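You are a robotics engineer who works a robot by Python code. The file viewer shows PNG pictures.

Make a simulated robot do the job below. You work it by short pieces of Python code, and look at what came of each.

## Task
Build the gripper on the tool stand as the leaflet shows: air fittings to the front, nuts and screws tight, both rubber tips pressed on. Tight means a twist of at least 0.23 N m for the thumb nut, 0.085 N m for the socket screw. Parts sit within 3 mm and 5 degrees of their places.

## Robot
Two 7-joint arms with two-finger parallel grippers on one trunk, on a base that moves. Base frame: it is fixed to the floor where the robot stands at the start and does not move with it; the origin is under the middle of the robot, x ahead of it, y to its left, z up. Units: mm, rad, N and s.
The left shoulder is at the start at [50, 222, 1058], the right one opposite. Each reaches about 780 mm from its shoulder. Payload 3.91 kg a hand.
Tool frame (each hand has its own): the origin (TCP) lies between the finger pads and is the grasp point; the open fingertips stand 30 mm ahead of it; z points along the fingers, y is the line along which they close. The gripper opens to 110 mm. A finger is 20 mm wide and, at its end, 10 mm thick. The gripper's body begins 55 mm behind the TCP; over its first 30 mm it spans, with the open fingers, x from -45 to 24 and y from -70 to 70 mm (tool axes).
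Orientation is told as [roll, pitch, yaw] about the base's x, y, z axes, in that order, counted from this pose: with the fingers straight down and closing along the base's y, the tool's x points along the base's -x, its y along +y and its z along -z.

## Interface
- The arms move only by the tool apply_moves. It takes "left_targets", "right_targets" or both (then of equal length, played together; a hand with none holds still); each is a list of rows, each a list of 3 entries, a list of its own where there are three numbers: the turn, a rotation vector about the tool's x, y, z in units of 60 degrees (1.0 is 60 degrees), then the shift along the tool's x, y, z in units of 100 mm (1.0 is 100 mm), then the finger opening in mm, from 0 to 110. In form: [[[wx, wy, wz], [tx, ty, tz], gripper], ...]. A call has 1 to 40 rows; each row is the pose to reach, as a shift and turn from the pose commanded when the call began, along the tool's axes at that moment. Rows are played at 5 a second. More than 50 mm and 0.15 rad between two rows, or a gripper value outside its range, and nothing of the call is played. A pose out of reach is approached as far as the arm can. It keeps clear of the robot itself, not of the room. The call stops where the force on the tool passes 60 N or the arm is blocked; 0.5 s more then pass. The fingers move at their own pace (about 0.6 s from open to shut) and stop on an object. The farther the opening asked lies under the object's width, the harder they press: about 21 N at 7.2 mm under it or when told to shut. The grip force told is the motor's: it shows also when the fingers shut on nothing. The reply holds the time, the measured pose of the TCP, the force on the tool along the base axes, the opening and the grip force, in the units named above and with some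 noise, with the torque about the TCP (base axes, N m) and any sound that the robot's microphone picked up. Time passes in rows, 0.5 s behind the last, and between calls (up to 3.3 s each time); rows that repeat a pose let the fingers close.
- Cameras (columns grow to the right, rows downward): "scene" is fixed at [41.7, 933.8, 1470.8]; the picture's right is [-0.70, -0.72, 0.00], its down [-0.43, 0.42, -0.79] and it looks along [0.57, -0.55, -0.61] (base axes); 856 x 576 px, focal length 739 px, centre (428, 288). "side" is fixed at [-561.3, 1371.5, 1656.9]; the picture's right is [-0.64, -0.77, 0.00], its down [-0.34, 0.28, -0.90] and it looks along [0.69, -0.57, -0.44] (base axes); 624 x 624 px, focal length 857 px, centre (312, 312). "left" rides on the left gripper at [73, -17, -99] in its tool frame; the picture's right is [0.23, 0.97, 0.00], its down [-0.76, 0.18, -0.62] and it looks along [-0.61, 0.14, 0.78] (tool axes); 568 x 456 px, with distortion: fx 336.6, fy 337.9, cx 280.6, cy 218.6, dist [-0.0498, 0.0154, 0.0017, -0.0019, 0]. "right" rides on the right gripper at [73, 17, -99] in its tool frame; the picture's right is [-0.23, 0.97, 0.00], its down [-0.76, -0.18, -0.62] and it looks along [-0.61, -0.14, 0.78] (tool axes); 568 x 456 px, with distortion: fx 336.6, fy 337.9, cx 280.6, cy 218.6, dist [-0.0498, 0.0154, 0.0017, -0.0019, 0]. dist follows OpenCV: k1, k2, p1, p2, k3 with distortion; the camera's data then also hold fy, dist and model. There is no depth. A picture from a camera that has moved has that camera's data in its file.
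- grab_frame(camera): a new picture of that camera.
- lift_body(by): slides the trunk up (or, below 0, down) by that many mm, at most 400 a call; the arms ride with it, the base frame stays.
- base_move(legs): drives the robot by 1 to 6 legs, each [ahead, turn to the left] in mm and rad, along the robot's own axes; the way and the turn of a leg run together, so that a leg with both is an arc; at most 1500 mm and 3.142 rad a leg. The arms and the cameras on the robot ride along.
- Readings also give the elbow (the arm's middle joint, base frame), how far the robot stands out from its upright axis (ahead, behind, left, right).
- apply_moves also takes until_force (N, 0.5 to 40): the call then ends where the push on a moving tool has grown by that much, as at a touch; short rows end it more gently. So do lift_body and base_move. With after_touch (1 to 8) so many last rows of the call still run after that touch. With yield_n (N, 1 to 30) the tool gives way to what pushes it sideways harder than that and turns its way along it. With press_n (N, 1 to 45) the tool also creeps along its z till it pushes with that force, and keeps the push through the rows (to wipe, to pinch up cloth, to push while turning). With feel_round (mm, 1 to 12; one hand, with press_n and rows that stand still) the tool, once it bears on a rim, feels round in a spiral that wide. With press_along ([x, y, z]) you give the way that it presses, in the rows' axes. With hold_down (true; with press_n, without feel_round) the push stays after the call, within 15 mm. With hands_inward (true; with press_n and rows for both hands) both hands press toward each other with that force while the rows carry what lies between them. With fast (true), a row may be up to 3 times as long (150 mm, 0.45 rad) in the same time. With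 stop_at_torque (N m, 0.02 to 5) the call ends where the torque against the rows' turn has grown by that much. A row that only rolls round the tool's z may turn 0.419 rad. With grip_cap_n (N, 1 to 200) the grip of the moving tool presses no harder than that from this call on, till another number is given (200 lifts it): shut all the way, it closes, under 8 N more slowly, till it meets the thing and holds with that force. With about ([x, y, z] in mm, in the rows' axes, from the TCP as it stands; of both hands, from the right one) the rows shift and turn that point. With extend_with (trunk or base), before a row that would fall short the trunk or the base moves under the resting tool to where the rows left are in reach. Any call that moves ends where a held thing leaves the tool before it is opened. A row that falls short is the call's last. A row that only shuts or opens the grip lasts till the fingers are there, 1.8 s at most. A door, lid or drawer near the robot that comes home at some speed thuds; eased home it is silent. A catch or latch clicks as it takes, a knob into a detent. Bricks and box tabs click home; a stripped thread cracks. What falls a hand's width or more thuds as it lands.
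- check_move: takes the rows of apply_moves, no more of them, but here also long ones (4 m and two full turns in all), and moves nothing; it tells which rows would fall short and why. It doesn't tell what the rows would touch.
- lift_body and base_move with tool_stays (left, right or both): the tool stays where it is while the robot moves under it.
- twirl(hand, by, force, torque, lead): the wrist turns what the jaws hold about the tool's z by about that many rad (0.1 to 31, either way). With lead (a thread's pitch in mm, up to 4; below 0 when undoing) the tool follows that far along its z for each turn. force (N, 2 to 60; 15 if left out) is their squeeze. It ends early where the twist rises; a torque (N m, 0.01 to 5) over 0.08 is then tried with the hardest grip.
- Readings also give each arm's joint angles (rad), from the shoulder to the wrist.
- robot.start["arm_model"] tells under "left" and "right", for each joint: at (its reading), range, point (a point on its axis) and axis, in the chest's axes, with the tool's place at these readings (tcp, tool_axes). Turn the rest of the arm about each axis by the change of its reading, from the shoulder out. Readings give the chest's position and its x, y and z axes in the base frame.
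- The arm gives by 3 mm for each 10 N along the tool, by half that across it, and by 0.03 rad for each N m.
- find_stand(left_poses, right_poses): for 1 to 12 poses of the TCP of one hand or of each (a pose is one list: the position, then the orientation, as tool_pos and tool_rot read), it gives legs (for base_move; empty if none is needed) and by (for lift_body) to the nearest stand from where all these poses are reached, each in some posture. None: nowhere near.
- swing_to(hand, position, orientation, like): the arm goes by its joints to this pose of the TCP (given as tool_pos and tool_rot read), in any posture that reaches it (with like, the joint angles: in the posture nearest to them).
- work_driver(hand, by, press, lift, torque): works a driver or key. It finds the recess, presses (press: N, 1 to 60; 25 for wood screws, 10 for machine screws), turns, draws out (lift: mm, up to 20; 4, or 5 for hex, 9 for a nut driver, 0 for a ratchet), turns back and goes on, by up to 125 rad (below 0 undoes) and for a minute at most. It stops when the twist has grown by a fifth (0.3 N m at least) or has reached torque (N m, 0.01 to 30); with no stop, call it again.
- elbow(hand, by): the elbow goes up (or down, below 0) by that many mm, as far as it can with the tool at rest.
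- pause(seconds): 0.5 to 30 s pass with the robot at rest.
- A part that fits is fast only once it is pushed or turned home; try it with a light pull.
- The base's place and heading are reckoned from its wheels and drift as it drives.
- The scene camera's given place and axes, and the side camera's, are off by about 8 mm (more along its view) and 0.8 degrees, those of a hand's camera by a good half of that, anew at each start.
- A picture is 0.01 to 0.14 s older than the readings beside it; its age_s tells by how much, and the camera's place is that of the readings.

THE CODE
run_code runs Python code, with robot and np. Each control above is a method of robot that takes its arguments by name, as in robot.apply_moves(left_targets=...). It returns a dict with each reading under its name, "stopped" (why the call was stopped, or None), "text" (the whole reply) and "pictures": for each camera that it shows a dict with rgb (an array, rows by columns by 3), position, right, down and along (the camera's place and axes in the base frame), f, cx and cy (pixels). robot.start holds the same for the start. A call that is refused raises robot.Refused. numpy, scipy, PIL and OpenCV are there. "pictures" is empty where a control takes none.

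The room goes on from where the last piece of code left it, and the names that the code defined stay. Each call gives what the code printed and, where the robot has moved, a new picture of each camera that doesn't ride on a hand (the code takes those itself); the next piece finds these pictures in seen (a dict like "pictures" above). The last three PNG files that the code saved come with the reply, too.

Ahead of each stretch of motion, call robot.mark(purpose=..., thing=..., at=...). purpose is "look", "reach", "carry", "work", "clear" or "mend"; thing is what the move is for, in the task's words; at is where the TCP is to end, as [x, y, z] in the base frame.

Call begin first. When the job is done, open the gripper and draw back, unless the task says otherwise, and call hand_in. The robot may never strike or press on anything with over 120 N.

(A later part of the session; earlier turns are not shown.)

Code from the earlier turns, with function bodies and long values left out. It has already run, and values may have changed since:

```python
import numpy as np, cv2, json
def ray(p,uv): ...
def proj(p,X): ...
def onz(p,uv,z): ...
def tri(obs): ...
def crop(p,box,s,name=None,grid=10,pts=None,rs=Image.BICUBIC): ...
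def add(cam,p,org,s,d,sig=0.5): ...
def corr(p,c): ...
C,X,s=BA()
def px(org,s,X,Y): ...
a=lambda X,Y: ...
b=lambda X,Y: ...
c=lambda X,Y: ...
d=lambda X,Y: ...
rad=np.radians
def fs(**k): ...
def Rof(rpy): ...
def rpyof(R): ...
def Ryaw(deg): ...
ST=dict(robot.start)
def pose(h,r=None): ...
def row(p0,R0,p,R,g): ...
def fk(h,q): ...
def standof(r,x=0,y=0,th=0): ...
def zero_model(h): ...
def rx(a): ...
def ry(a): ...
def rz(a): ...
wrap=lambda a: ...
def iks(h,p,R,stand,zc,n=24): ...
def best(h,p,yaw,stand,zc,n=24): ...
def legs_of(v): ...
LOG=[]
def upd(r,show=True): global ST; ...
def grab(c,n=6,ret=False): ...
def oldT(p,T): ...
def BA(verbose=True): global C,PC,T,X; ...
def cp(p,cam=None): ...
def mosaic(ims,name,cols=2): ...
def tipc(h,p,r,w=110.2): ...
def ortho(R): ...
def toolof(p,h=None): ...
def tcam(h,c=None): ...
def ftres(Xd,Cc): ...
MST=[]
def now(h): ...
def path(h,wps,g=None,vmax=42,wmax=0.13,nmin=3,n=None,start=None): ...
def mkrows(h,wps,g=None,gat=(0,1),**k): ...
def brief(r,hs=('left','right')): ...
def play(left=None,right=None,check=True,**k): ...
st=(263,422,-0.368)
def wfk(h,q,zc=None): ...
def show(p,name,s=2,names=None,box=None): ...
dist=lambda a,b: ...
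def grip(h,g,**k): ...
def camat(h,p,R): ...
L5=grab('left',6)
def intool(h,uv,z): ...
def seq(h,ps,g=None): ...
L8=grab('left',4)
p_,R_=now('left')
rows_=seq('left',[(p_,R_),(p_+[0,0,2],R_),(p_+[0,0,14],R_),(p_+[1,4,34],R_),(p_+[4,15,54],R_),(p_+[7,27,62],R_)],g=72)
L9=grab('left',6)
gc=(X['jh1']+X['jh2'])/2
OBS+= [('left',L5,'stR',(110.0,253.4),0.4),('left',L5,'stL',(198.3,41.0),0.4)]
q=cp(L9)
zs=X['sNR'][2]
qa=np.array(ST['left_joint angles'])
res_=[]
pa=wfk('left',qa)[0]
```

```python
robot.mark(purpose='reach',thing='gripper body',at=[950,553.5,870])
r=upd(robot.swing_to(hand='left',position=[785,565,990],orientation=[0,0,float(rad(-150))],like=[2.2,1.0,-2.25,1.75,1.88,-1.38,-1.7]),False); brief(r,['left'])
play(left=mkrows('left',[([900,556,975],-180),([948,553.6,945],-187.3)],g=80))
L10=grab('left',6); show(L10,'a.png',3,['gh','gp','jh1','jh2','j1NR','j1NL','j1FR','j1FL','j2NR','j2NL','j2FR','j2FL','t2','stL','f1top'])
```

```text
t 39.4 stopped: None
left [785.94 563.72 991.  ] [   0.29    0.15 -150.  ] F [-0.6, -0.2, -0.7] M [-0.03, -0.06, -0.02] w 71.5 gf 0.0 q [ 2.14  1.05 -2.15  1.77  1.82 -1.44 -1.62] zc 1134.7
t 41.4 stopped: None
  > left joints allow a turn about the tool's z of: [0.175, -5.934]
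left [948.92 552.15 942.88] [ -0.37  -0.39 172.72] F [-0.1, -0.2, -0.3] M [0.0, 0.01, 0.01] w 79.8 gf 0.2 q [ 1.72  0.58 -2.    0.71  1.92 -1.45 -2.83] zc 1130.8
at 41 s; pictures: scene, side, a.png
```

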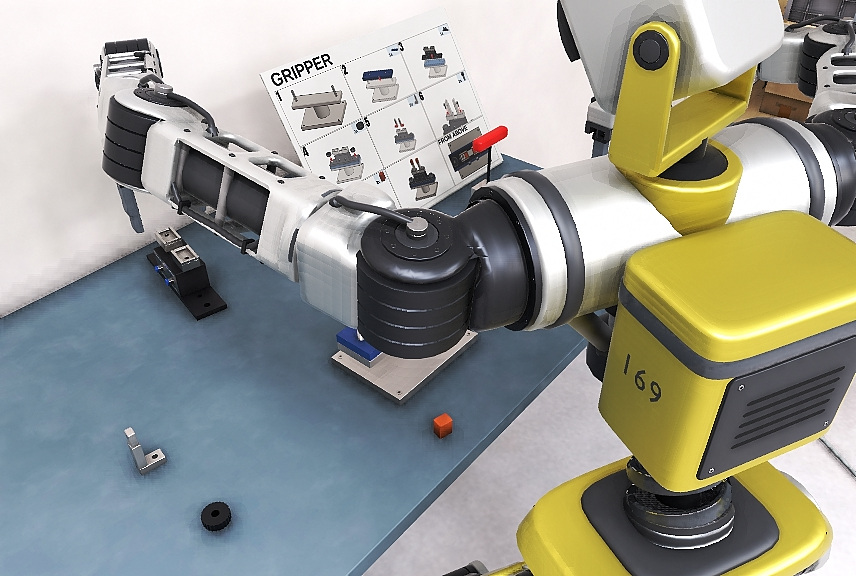

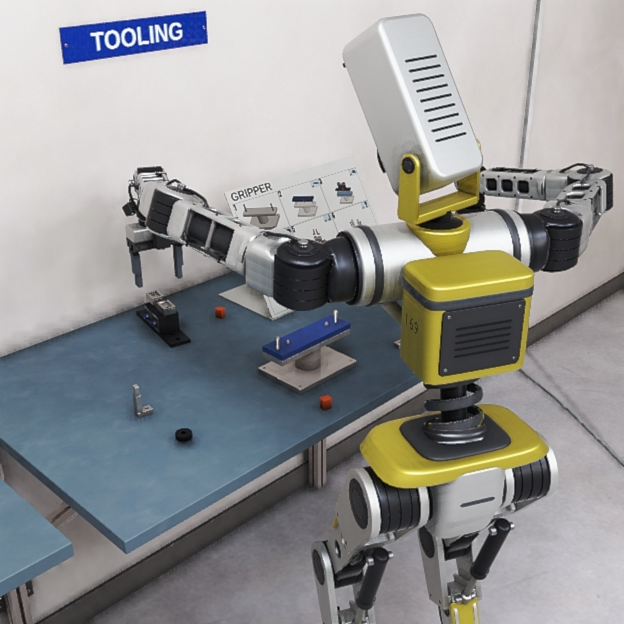

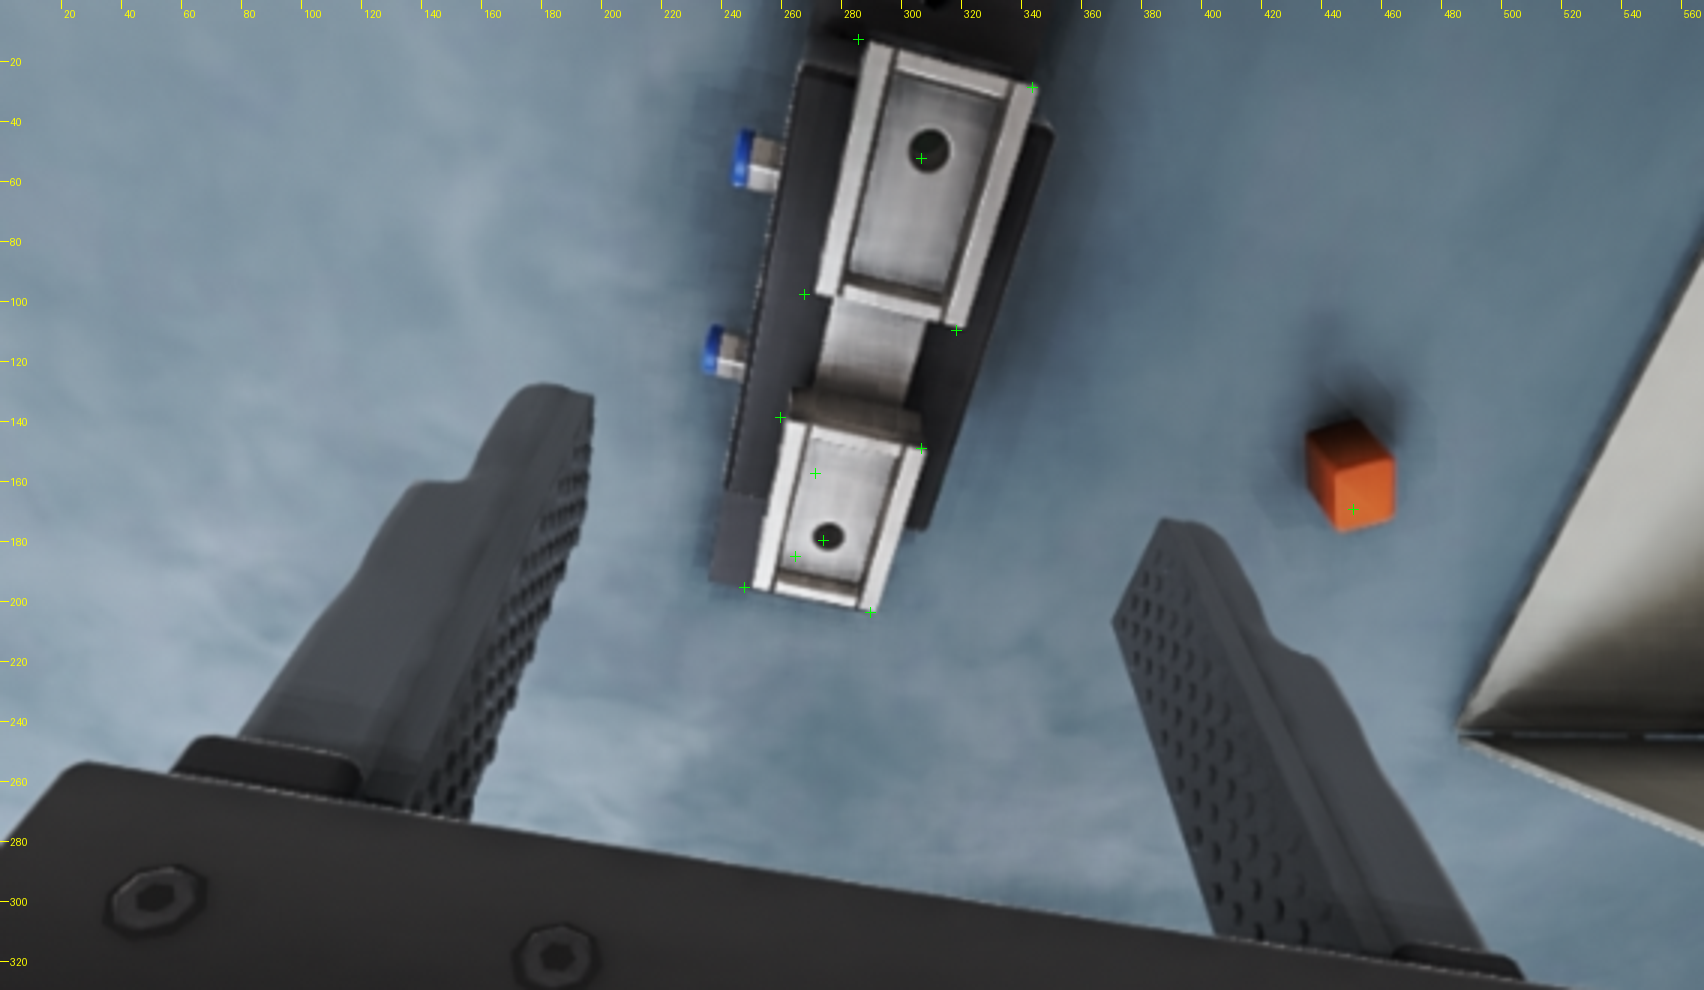

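```python
OBS[:]=[(o[0],o[1],o[2],o[3],1.0) if o[2][:2] in('j1','j2') else o for o in OBS]
add('left',L10,(0,0),3,dict(j2FL=(869,40),j2FR=(1038,87),j2NL=(816,293),j2NR=(964,328),j1FL=(786,420),j1FR=(926,450),j1NL=(751,587),j1NR=(876,611),jh2=(929,150.5),jh1=(828,536.5),t2=(1366,494)),0.4)
s=BA(); print('; '.join(f'{k} {X[k]}' for k in X if k[0] in'jg' or k in('t2','stL','stR','bA')))
q=cp(L10)
for z in(846,848,850): print(z,[onz(q,px((0,0),3,*v),z) for v in[(801,63),(1054,135),(727,490),(928,530)]])
for z in(825,830): print('fit',z,[onz(q,px((0,0),3,*v),z) for v in[(735,156),(703,348),(780,163)]])
print('tip',[onz(q,px((0,0),3,*v),X['t2'][2]) for v in[(1337,470),(1394,457),(1395,516),(1338,532)]])
print('leaf',onz(q,px((0,0),3,1460,737),800))
crop(L10,(225,0,365,210),6,'a.png',10)
```

```text
cost 64.7 551 T [ 4.93 -6.48] -0.44
scene [-2.76 -7.4  14.27] [-0.22  0.11  0.29] sd [1.74 1.76 1.14] [0.11 0.11 0.09]
side [ 0.21  0.31 -4.44] [-0.26 -0.2   0.07] sd [3.28 3.22 2.5 ] [0.12 0.12 0.11]
left [-2.85 -1.96  3.41] [-0.04 -0.37 -0.13] sd [0.25 0.24 0.29] [0.07 0.07 0.06]
right [-2.76 -0.73 -2.03] [0.46 0.01 0.38] sd [0.3  0.31 0.33] [0.1  0.09 0.07]
bA [714.44 627.89 809.53]; gh [871.26 563.21 806.3 ]; gp [897.23 559.8  806.3 ]; j1FL [940.07 567.39 867.78]; j1FR [936.86 541.14 867.78]; j1NL [902.31 572.16 867.76]; j1NR [899.09 545.98 867.75]; j2FL [1001.89  559.2   867.78]; j2FR [998.46 533.27 867.77]; j2NL [963.76 563.89 867.76]; j2NR [960.49 538.08 867.76]; jh1 [913.7  557.43 863.93]; jh2 [987.06 547.93 863.92]; stL [597.42 504.71 900.75]; stR [612.08 345.22 900.95]; t2 [913.14 425.41 819.71]
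846 [array([994.66, 569.71, 846.  ]), array([988.28, 525.21, 846.  ]), array([911.76, 579.65, 846.  ]), array([906.54, 535.07, 846.  ])]
848 [array([994.96, 569.64, 848.  ]), array([988.64, 525.6 , 848.  ]), array([912.91, 579.47, 848.  ]), array([907.76, 535.35, 848.  ])]
850 [array([995.25, 569.56, 850.  ]), array([989.  , 525.99, 850.  ]), array([914.07, 579.29, 850.  ]), array([908.97, 535.64, 850.  ])]
fit 825 [array([974.15, 582.16, 825.  ]), array([934.34, 587.78, 825.  ]), array([973.76, 573.33, 825.  ])]
fit 830 [array([975.29, 581.7 , 830.  ]), array([936.42, 587.19, 830.  ]), array([974.91, 573.08, 830.  ])]
tip [array([918.75, 435.25, 819.71]), array([923.77, 422.85, 819.71]), array([908.15, 415.51, 819.71]), array([901.94, 428.01, 819.71])]
leaf [821.3  344.52 800.  ]
at 41 s; pictures: a.png
```

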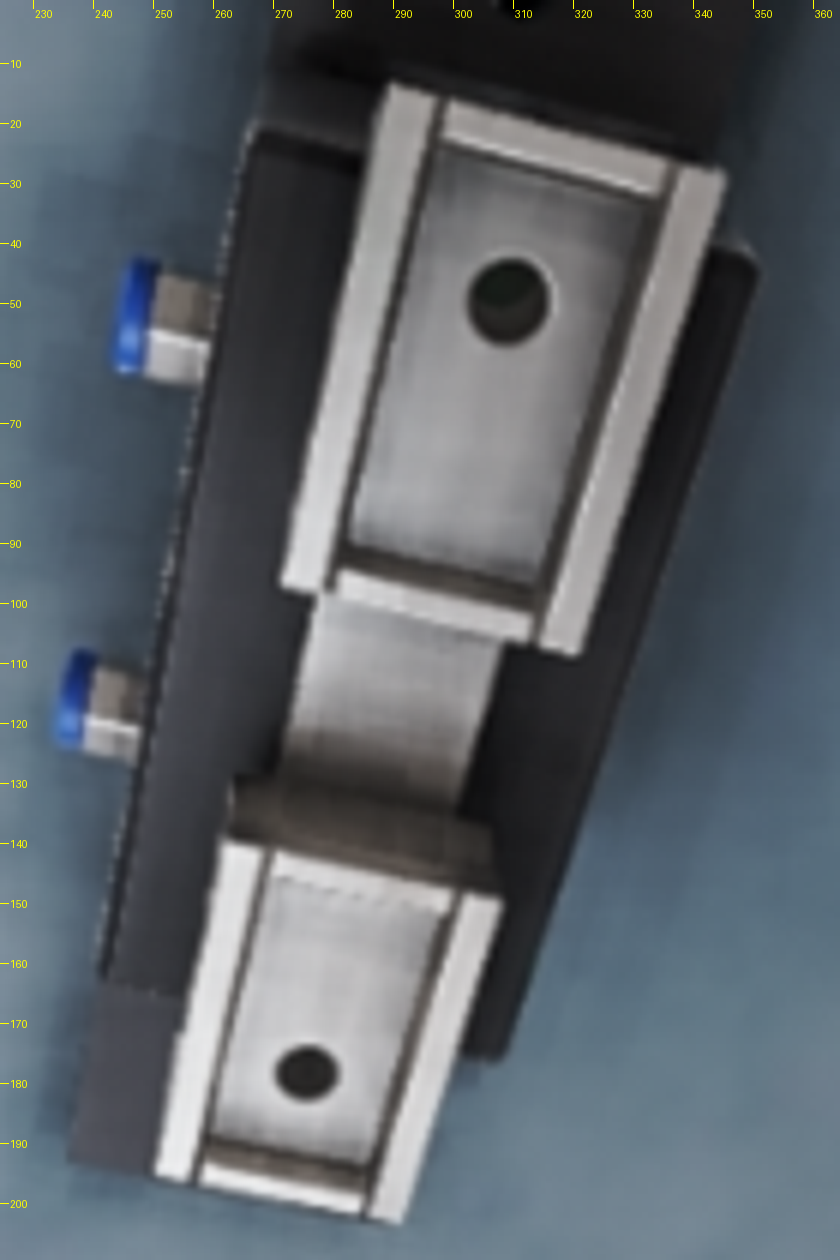

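```python
robot.mark(purpose='reach',thing='gripper body',at=[950.4,552.7,853])
play(left=mkrows('left',[([950.4,552.7,900],172.62),([950.4,552.7,853],172.62)],g=62,gat=(0,0.6),vmax=25))
L11=grab('left',6); show(L11,'a.png',3,['gh','gp','jh1','jh2','j1NR','j1NL','j1FR','j1FL','j2NR','j2NL','j2FR','j2FL','t2'])
```

```text
t 43.0 stopped: None
  > left joints allow a turn about the tool's z of: [0.0, -5.934]
left [950.12 553.95 853.59] [  0.34   0.41 172.73] F [0.7, 0.5, 0.3] M [0.03, -0.01, -0.02] w 61.7 gf 0.1 q [ 1.53  0.56 -1.98  0.64  1.9  -1.28 -2.85] zc 1134.5
at 43 s; pictures: scene, side, a.png
```

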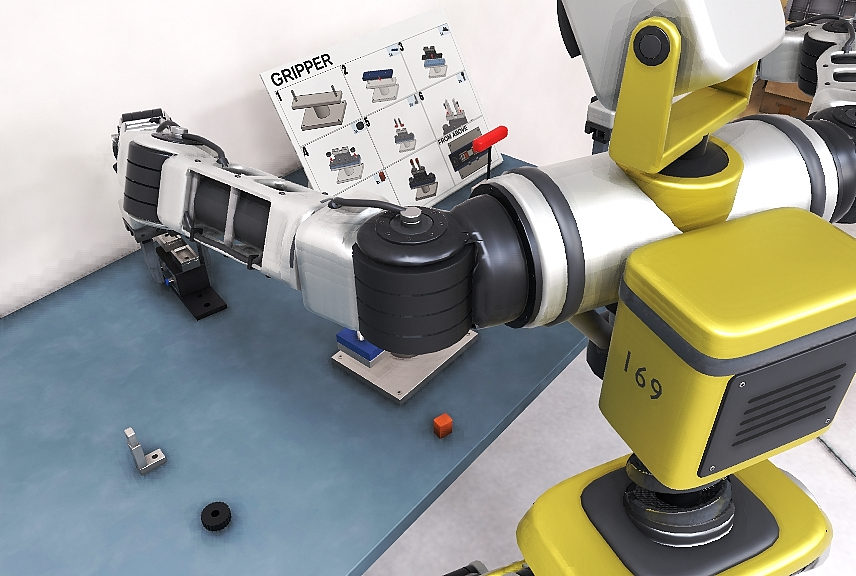

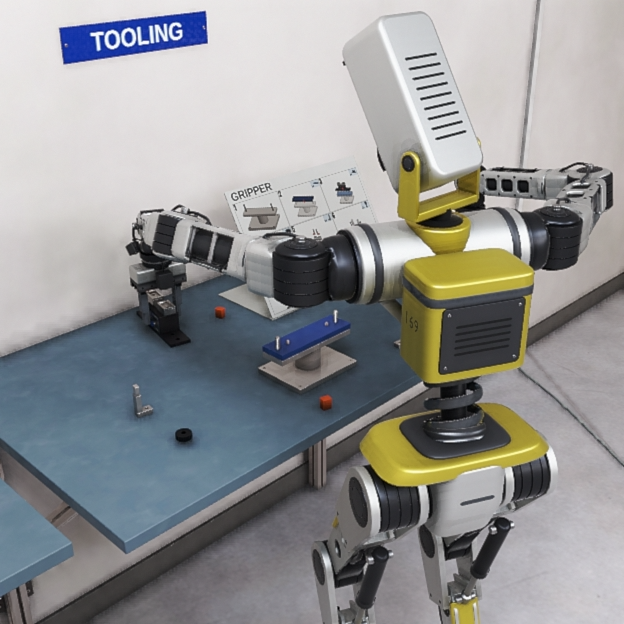

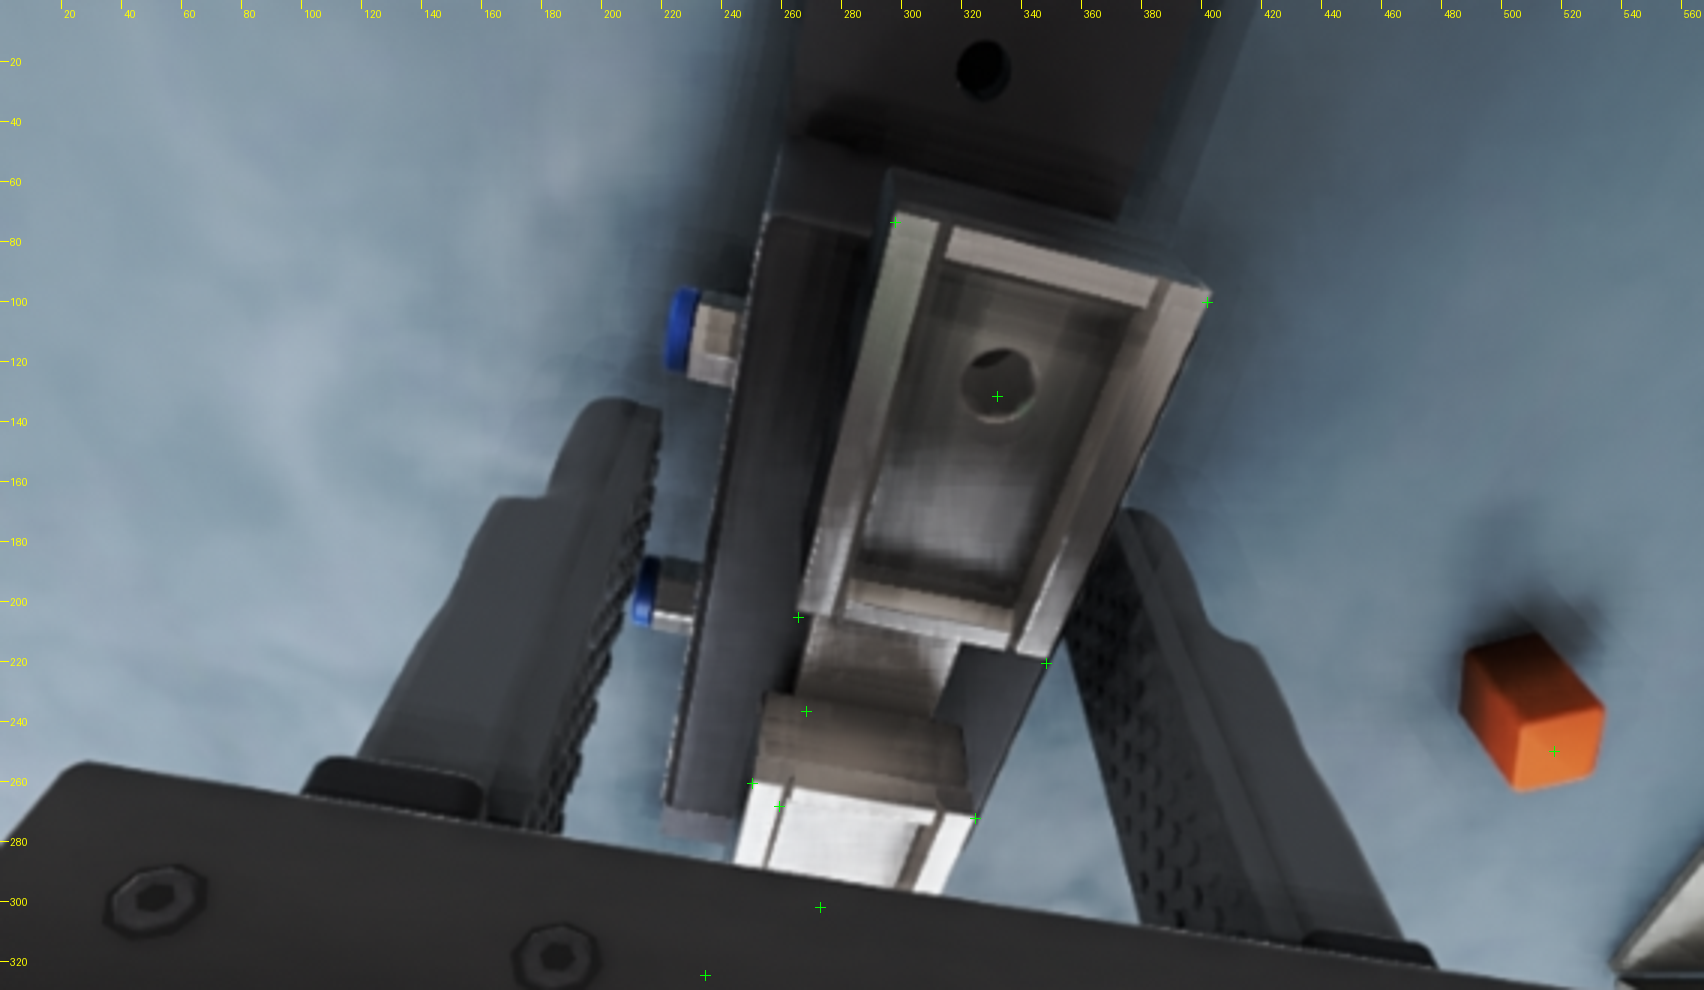

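```python
add('left',L11,(0,0),3,dict(j2FL=(897,211),j2FR=(1213,291),j2NL=(799,610),j2NR=(1048,658),j1FL=(753,781),j1FR=(976,818),jh2=(998,385),t2=(1556,749)),0.5)
grip('left',0)
L12=grab('left',6)
s=BA(); print('; '.join(f'{k} {X[k]}' for k in X if k[0] in'jg' or k in('t2','stL','stR','bA')))
show(L12,'a.png',3,['gh','gp','jh1','jh2','j1NR','j1NL','j1FR','j1FL','j2NR','j2NL','j2FR','j2FL','t2'])
```

```text
t 43.9 stopped: None
  > left_mean force: [-0.03, -0.14, 0.08]
  > right_mean force: [0.02, -0.04, -0.09]
  > left joints allow a turn about the tool's z of: [0.0, -5.934]
left [950.07 553.61 853.55] [  0.32   0.44 172.71] F [-0.2, -0.5, -0.2] M [-0.01, 0.0, 0.02] w 45.7 gf 20.9 q [ 1.53  0.56 -1.98  0.64  1.9  -1.28 -2.85] zc 1134.5
cost 69.4 573 T [ 4.97 -6.52] -0.44
scene [-2.76 -7.48 14.07] [-0.23  0.11  0.29] sd [1.73 1.76 1.12] [0.11 0.11 0.09]
side [ 0.31  0.31 -4.82] [-0.26 -0.21  0.07] sd [3.27 3.22 2.47] [0.12 0.12 0.11]
left [-2.87 -1.88  3.49] [-0.01 -0.37 -0.13] sd [0.25 0.23 0.29] [0.07 0.07 0.05]
right [-2.76 -0.73 -2.01] [0.46 0.01 0.39] sd [0.3  0.31 0.33] [0.1  0.09 0.07]
bA [714.52 627.94 809.37]; gh [871.44 563.25 806.1 ]; gp [897.43 559.83 806.1 ]; j1FL [940.35 567.37 867.83]; j1FR [937.04 541.21 867.87]; j1NL [902.68 572.2  867.78]; j1NR [899.46 546.02 867.76]; j2FL [1002.26  559.21  867.79]; j2FR [998.93 533.2  867.79]; j2NL [964.19 563.91 867.75]; j2NR [960.84 538.12 867.77]; jh1 [913.9  557.46 863.61]; jh2 [987.44 547.98 863.55]; stL [597.47 504.67 900.65]; stR [612.13 345.18 900.84]; t2 [913.35 425.39 819.55]
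at 44 s; pictures: scene, side, a.png
```

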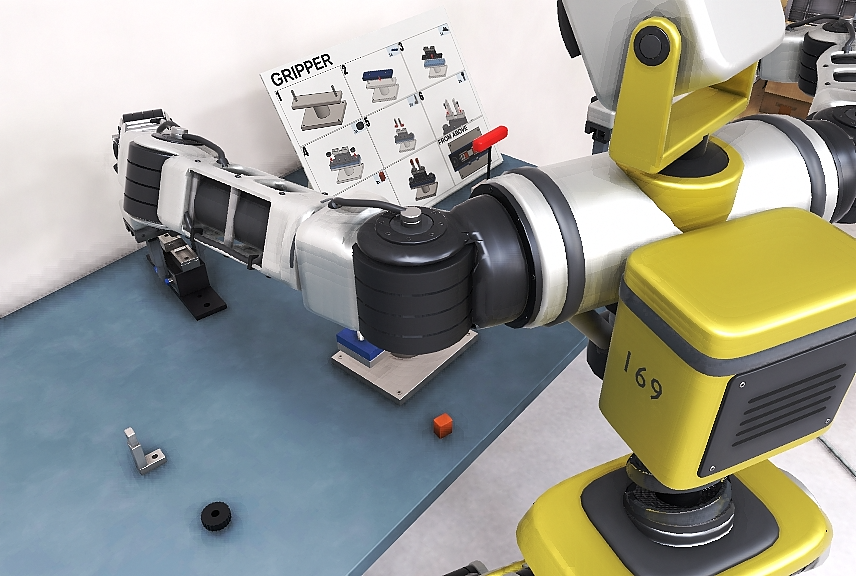

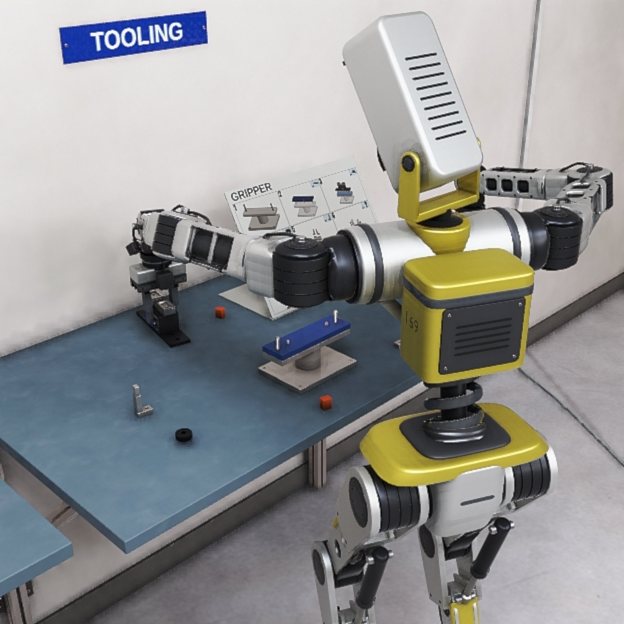

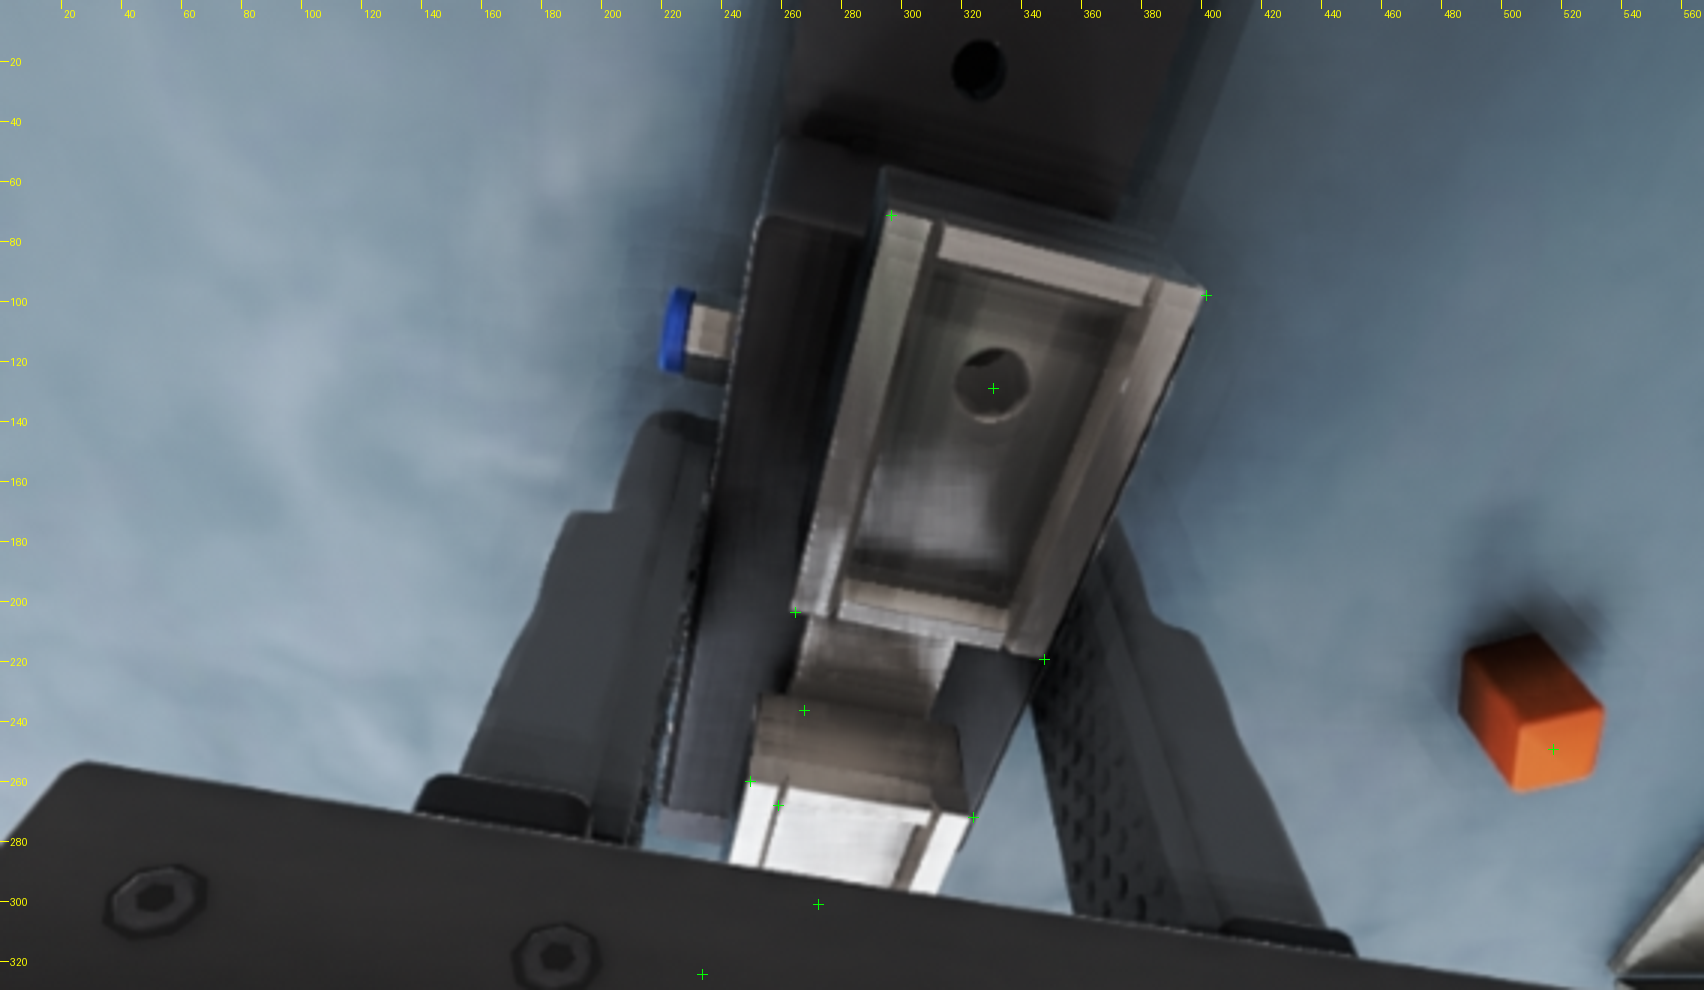

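```python
pp,Rp=toolof(L12); bb=np.array([950.7,553.1,X['bA'][2]-10]); bt=Rp.T@(bb-pp); print('body bottom in tool',bt)
Rb_=rz(rad(95.35+7.36))@Rp; print(np.degrees(rpyof(Rb_)))
def tgt(c3,R,off): return np.array(c3,float)-R@off
robot.mark(purpose='carry',thing='gripper body',at=[605,424,930])
def Ri(f): return rz(rad(102.71*f))@Rp
play(left=mkrows('left',[(pp+[-4,0,45],Ri(0)),([830,530,965],Ri(0.3)),([665,450,982],Ri(0.88)),(tgt([604.85,424.4,908],Rb_,bt),Rb_)],vmax=38))
L13=grab('left',6); show(L13,'a.png',3,['stL','stR','pNR','qNR','pFR','qFR','pNL','pFL'])
p_,R_=now('left'); print(p_+R_@bt)
```

```text
body bottom in tool [ 0.27  0.13 54.18]
[  0.32   0.44 -84.58]
t 48.0 stopped: None
  > left joints allow a turn about the tool's z of: [3.316, -2.967]
left [603.43 428.42 963.67] [  0.15   0.7  -84.73] F [0.6, 0.3, -5.9] M [-0.02, -0.01, -0.03] w 45.7 gf 20.5 q [ 2.21  0.62 -2.16  2.27  1.88 -1.14  0.31] zc 1131.9
[603.61 429.38 909.49]
at 48 s; pictures: scene, side, a.png
```

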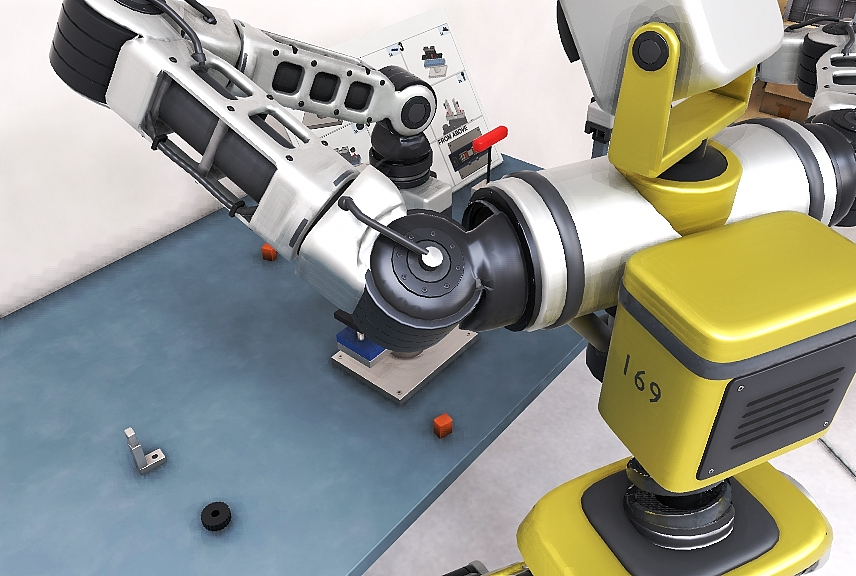

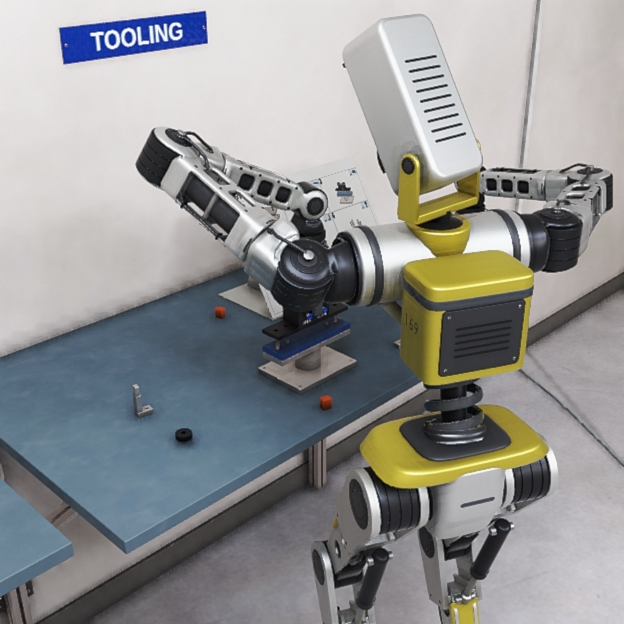

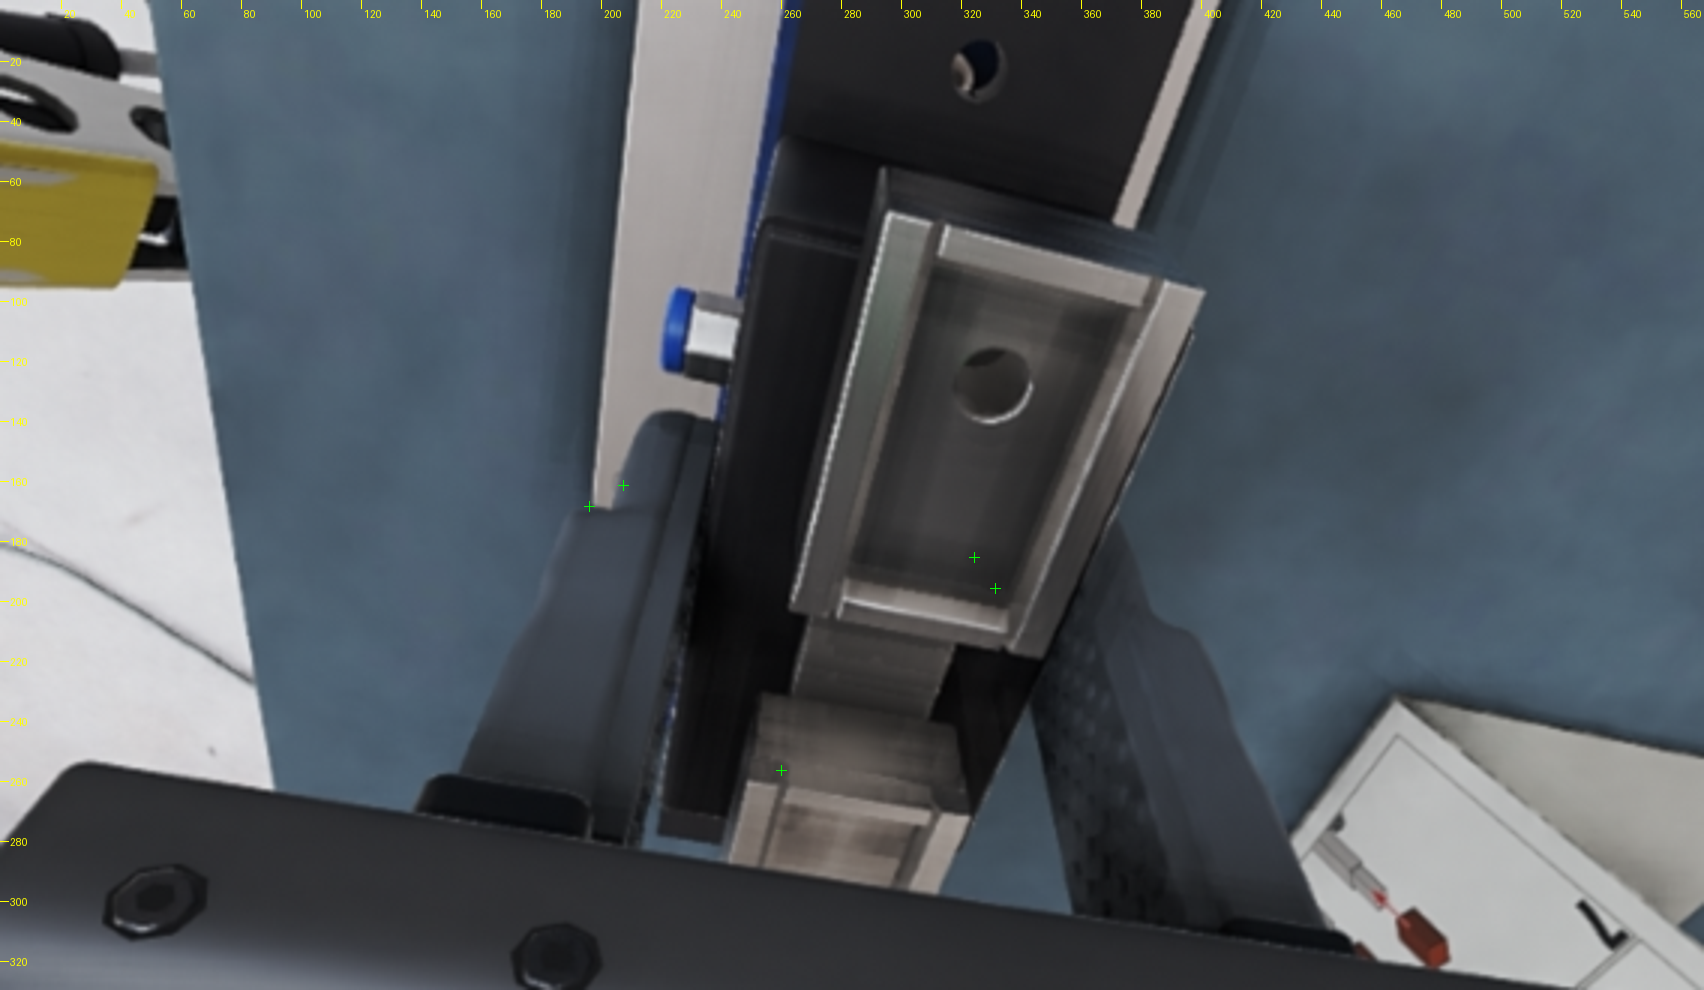

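```python
play(left=seq('left',[(tgt([604.3,426.5,908],Rb_,bt),Rb_),(tgt([604.85,424.5,906],Rb_,bt),Rb_),(tgt([604.85,424.4,904.5],Rb_,bt),Rb_)]))
p_,R_=now('left'); print(p_+R_@bt)
L14=grab('left',6); crop(L14,(230,0,420,120),8,'a.png',10,proj(cp(L14),[[599.8,478.1,883.5],[599.8,478.1,876]]))
```

```text
t 48.8 stopped: None
  > left joints allow a turn about the tool's z of: [3.316, -2.967]
left [605.01 420.19 958.58] [  0.02   0.65 -84.82] F [-0.3, -0.1, -6.0] M [-0.01, -0.01, -0.01] w 45.7 gf 21.2 q [ 2.2   0.58 -2.17  2.24  1.89 -1.11  0.31] zc 1130.7
[605.07 421.09 904.41]
at 49 s; pictures: scene, side, a.png
```

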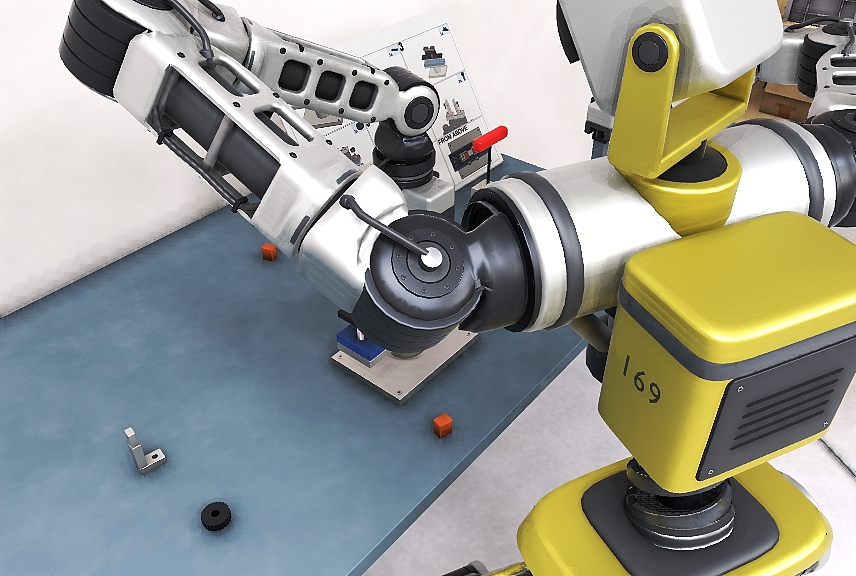

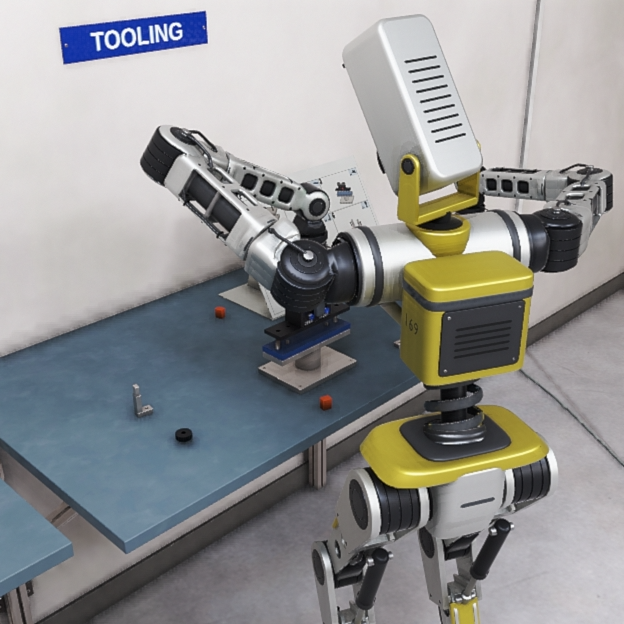

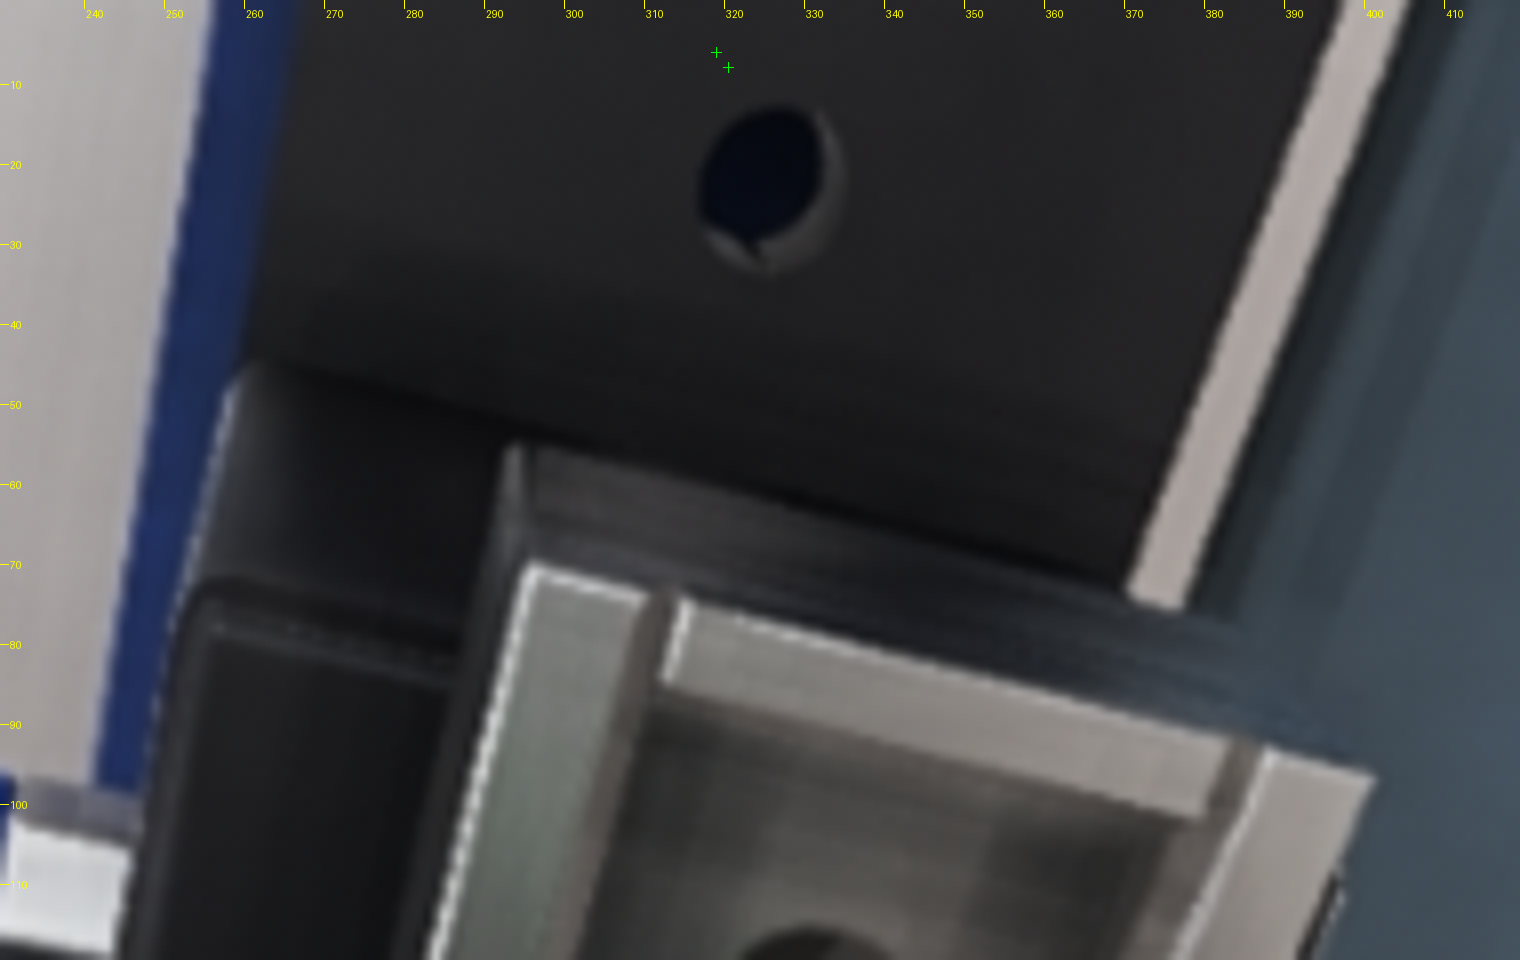

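```python
p_,R_=now('left'); print(p_,p_+R_@bt,np.degrees(rpyof(R_)))
print(toolof(L13)[0],toolof(L14)[0])
for l in LOG[-3:]: print([x for x in l.split('\n') if x.startswith(('clock','left_tool','chest','robot x','left_joint','right_tool_pos'))])
print(now('right')[0])
for h in('left','right'):
    A=np.array([m[1] for m in MST if m[0]==h]); print(h,len(A),A.mean(0),A.std(0))
```

```text
[605.01 420.19 958.58] [605.07 421.09 904.41] [  0.02   0.65 -84.82]
[603.43 428.42 963.67] [605.01 420.19 958.58]
['clock: 43.9', 'left_tool_pos: [947.4, 555.3, 852.5]', 'left_tool_rot: [0.004, 0.006, 3.012]', 'left_joint angles: [1.531, 0.557, -1.977, 0.644, 1.902, -1.285, -2.854]', 'right_tool_pos: [627.4, -64.3, 899.8]', 'robot x, y, heading: [263.3, 419.4, -0.369]', 'chest position: [261.3, 422.5, 1134.5]', 'chest axes: [[0.9333, -0.3591, 0.0], [0.3591, 0.9333, 0.0], [0.0, 0.0, 1.0]]']
['clock: 48.0', 'left_tool_pos: [602.9, 429.4, 963.8]', 'left_tool_rot: [0.0, 0.01, -1.48]', 'left_joint angles: [2.21, 0.62, -2.157, 2.265, 1.881, -1.136, 0.309]', 'right_tool_pos: [627.6, -64.2, 899.7]', 'robot x, y, heading: [263.3, 419.4, -0.369]', 'chest position: [262.4, 423.6, 1131.9]', 'chest axes: [[0.9333, -0.3591, -0.0002], [0.3591, 0.9333, -0.0002], [0.0003, 0.0001, 1.0]]']
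['clock: 48.8', 'left_tool_pos: [605.4, 420.7, 959.5]', 'left_tool_rot: [-0.001, 0.01, -1.48]', 'left_joint angles: [2.204, 0.585, -2.169, 2.239, 1.885, -1.115, 0.307]', 'right_tool_pos: [627.7, -64.3, 899.6]', 'robot x, y, heading: [263.3, 419.4, -0.369]', 'chest position: [262.1, 423.0, 1130.7]', 'chest axes: [[0.9333, -0.3591, -0.0005], [0.3591, 0.9333, -0.0001], [0.0004, -0.0001, 1.0]]']
[627.35 -64.65 897.04]
left 15 [-0.36 -0.65  0.19] [1.38 1.26 0.83]
right 1 [ 0.6   1.47 -2.84] [0. 0. 0.]
at 49 s; pictures: none, as the robot has not moved
```

```python
play(left=seq('left',[(tgt([604.9,423.3,904.2],Rb_,bt),Rb_),(tgt([604.85,424.4,903.8],Rb_,bt),Rb_),(tgt([604.85,424.4,903.5],Rb_,bt),Rb_)]))
p_,R_=now('left'); print(p_+R_@bt)
```

```text
t 49.6 stopped: None
  > left joints allow a turn about the tool's z of: [3.316, -2.967]
left [605.01 425.98 957.71] [  0.38   0.32 -84.31] F [0.2, 0.4, -6.3] M [-0.02, 0.02, 0.02] w 45.7 gf 20.8 q [ 2.21  0.6  -2.18  2.26  1.87 -1.11  0.32] zc 1130.7
[605.44 426.61 903.54]
at 50 s; pictures: scene, side
```

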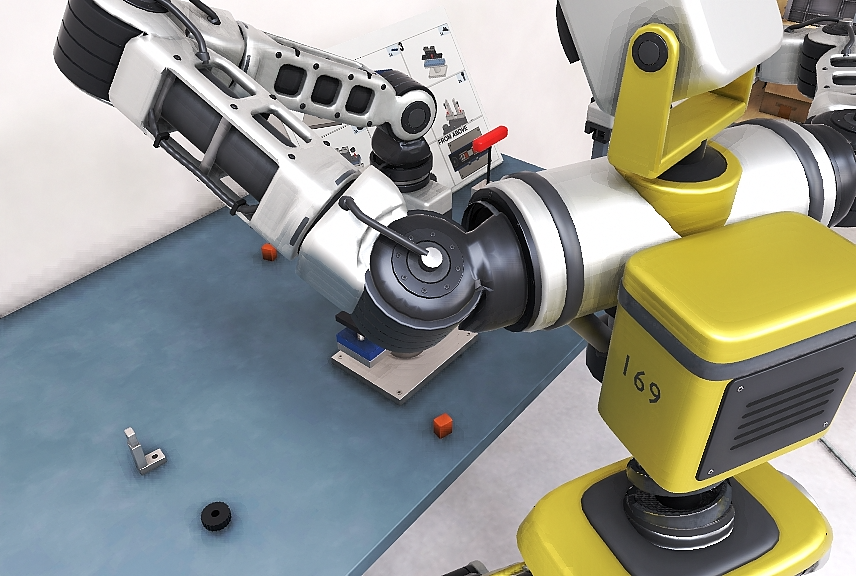

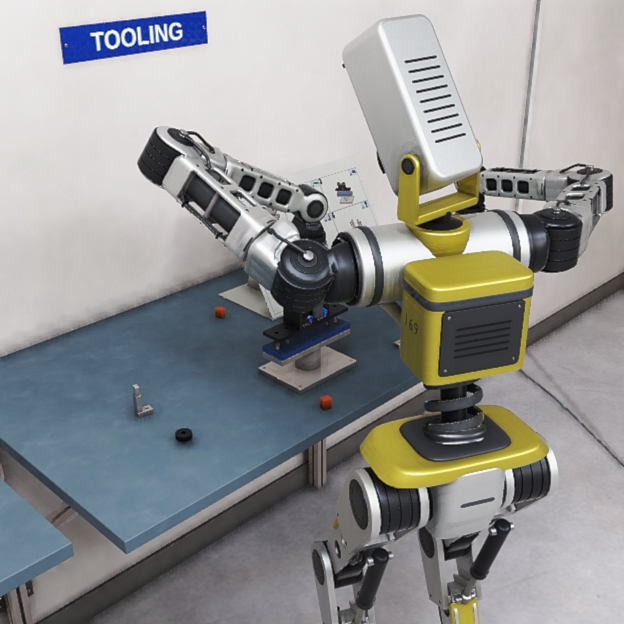

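```python
for i in range(2):
    r=upd(robot.pause(seconds=0.5),False); p_,R_=now('left'); print(r['clock'],p_+R_@bt,np.degrees(rpyof(R_)),r['left_tool_pos'],r['left_joint angles'],r['chest position'])
```

```text
50.1 [605.42 426.47 903.65] [  0.37   0.31 -84.31] [605.5, 425.1, 957.3] [2.21, 0.604, -2.178, 2.26, 1.866, -1.108, 0.321] [262.0, 423.1, 1130.7]
50.6 [605.42 426.39 903.64] [  0.38   0.31 -84.32] [605.5, 425.0, 957.3] [2.21, 0.604, -2.178, 2.26, 1.866, -1.108, 0.321] [262.0, 423.1, 1130.7]
at 51 s; pictures: scene, side
```

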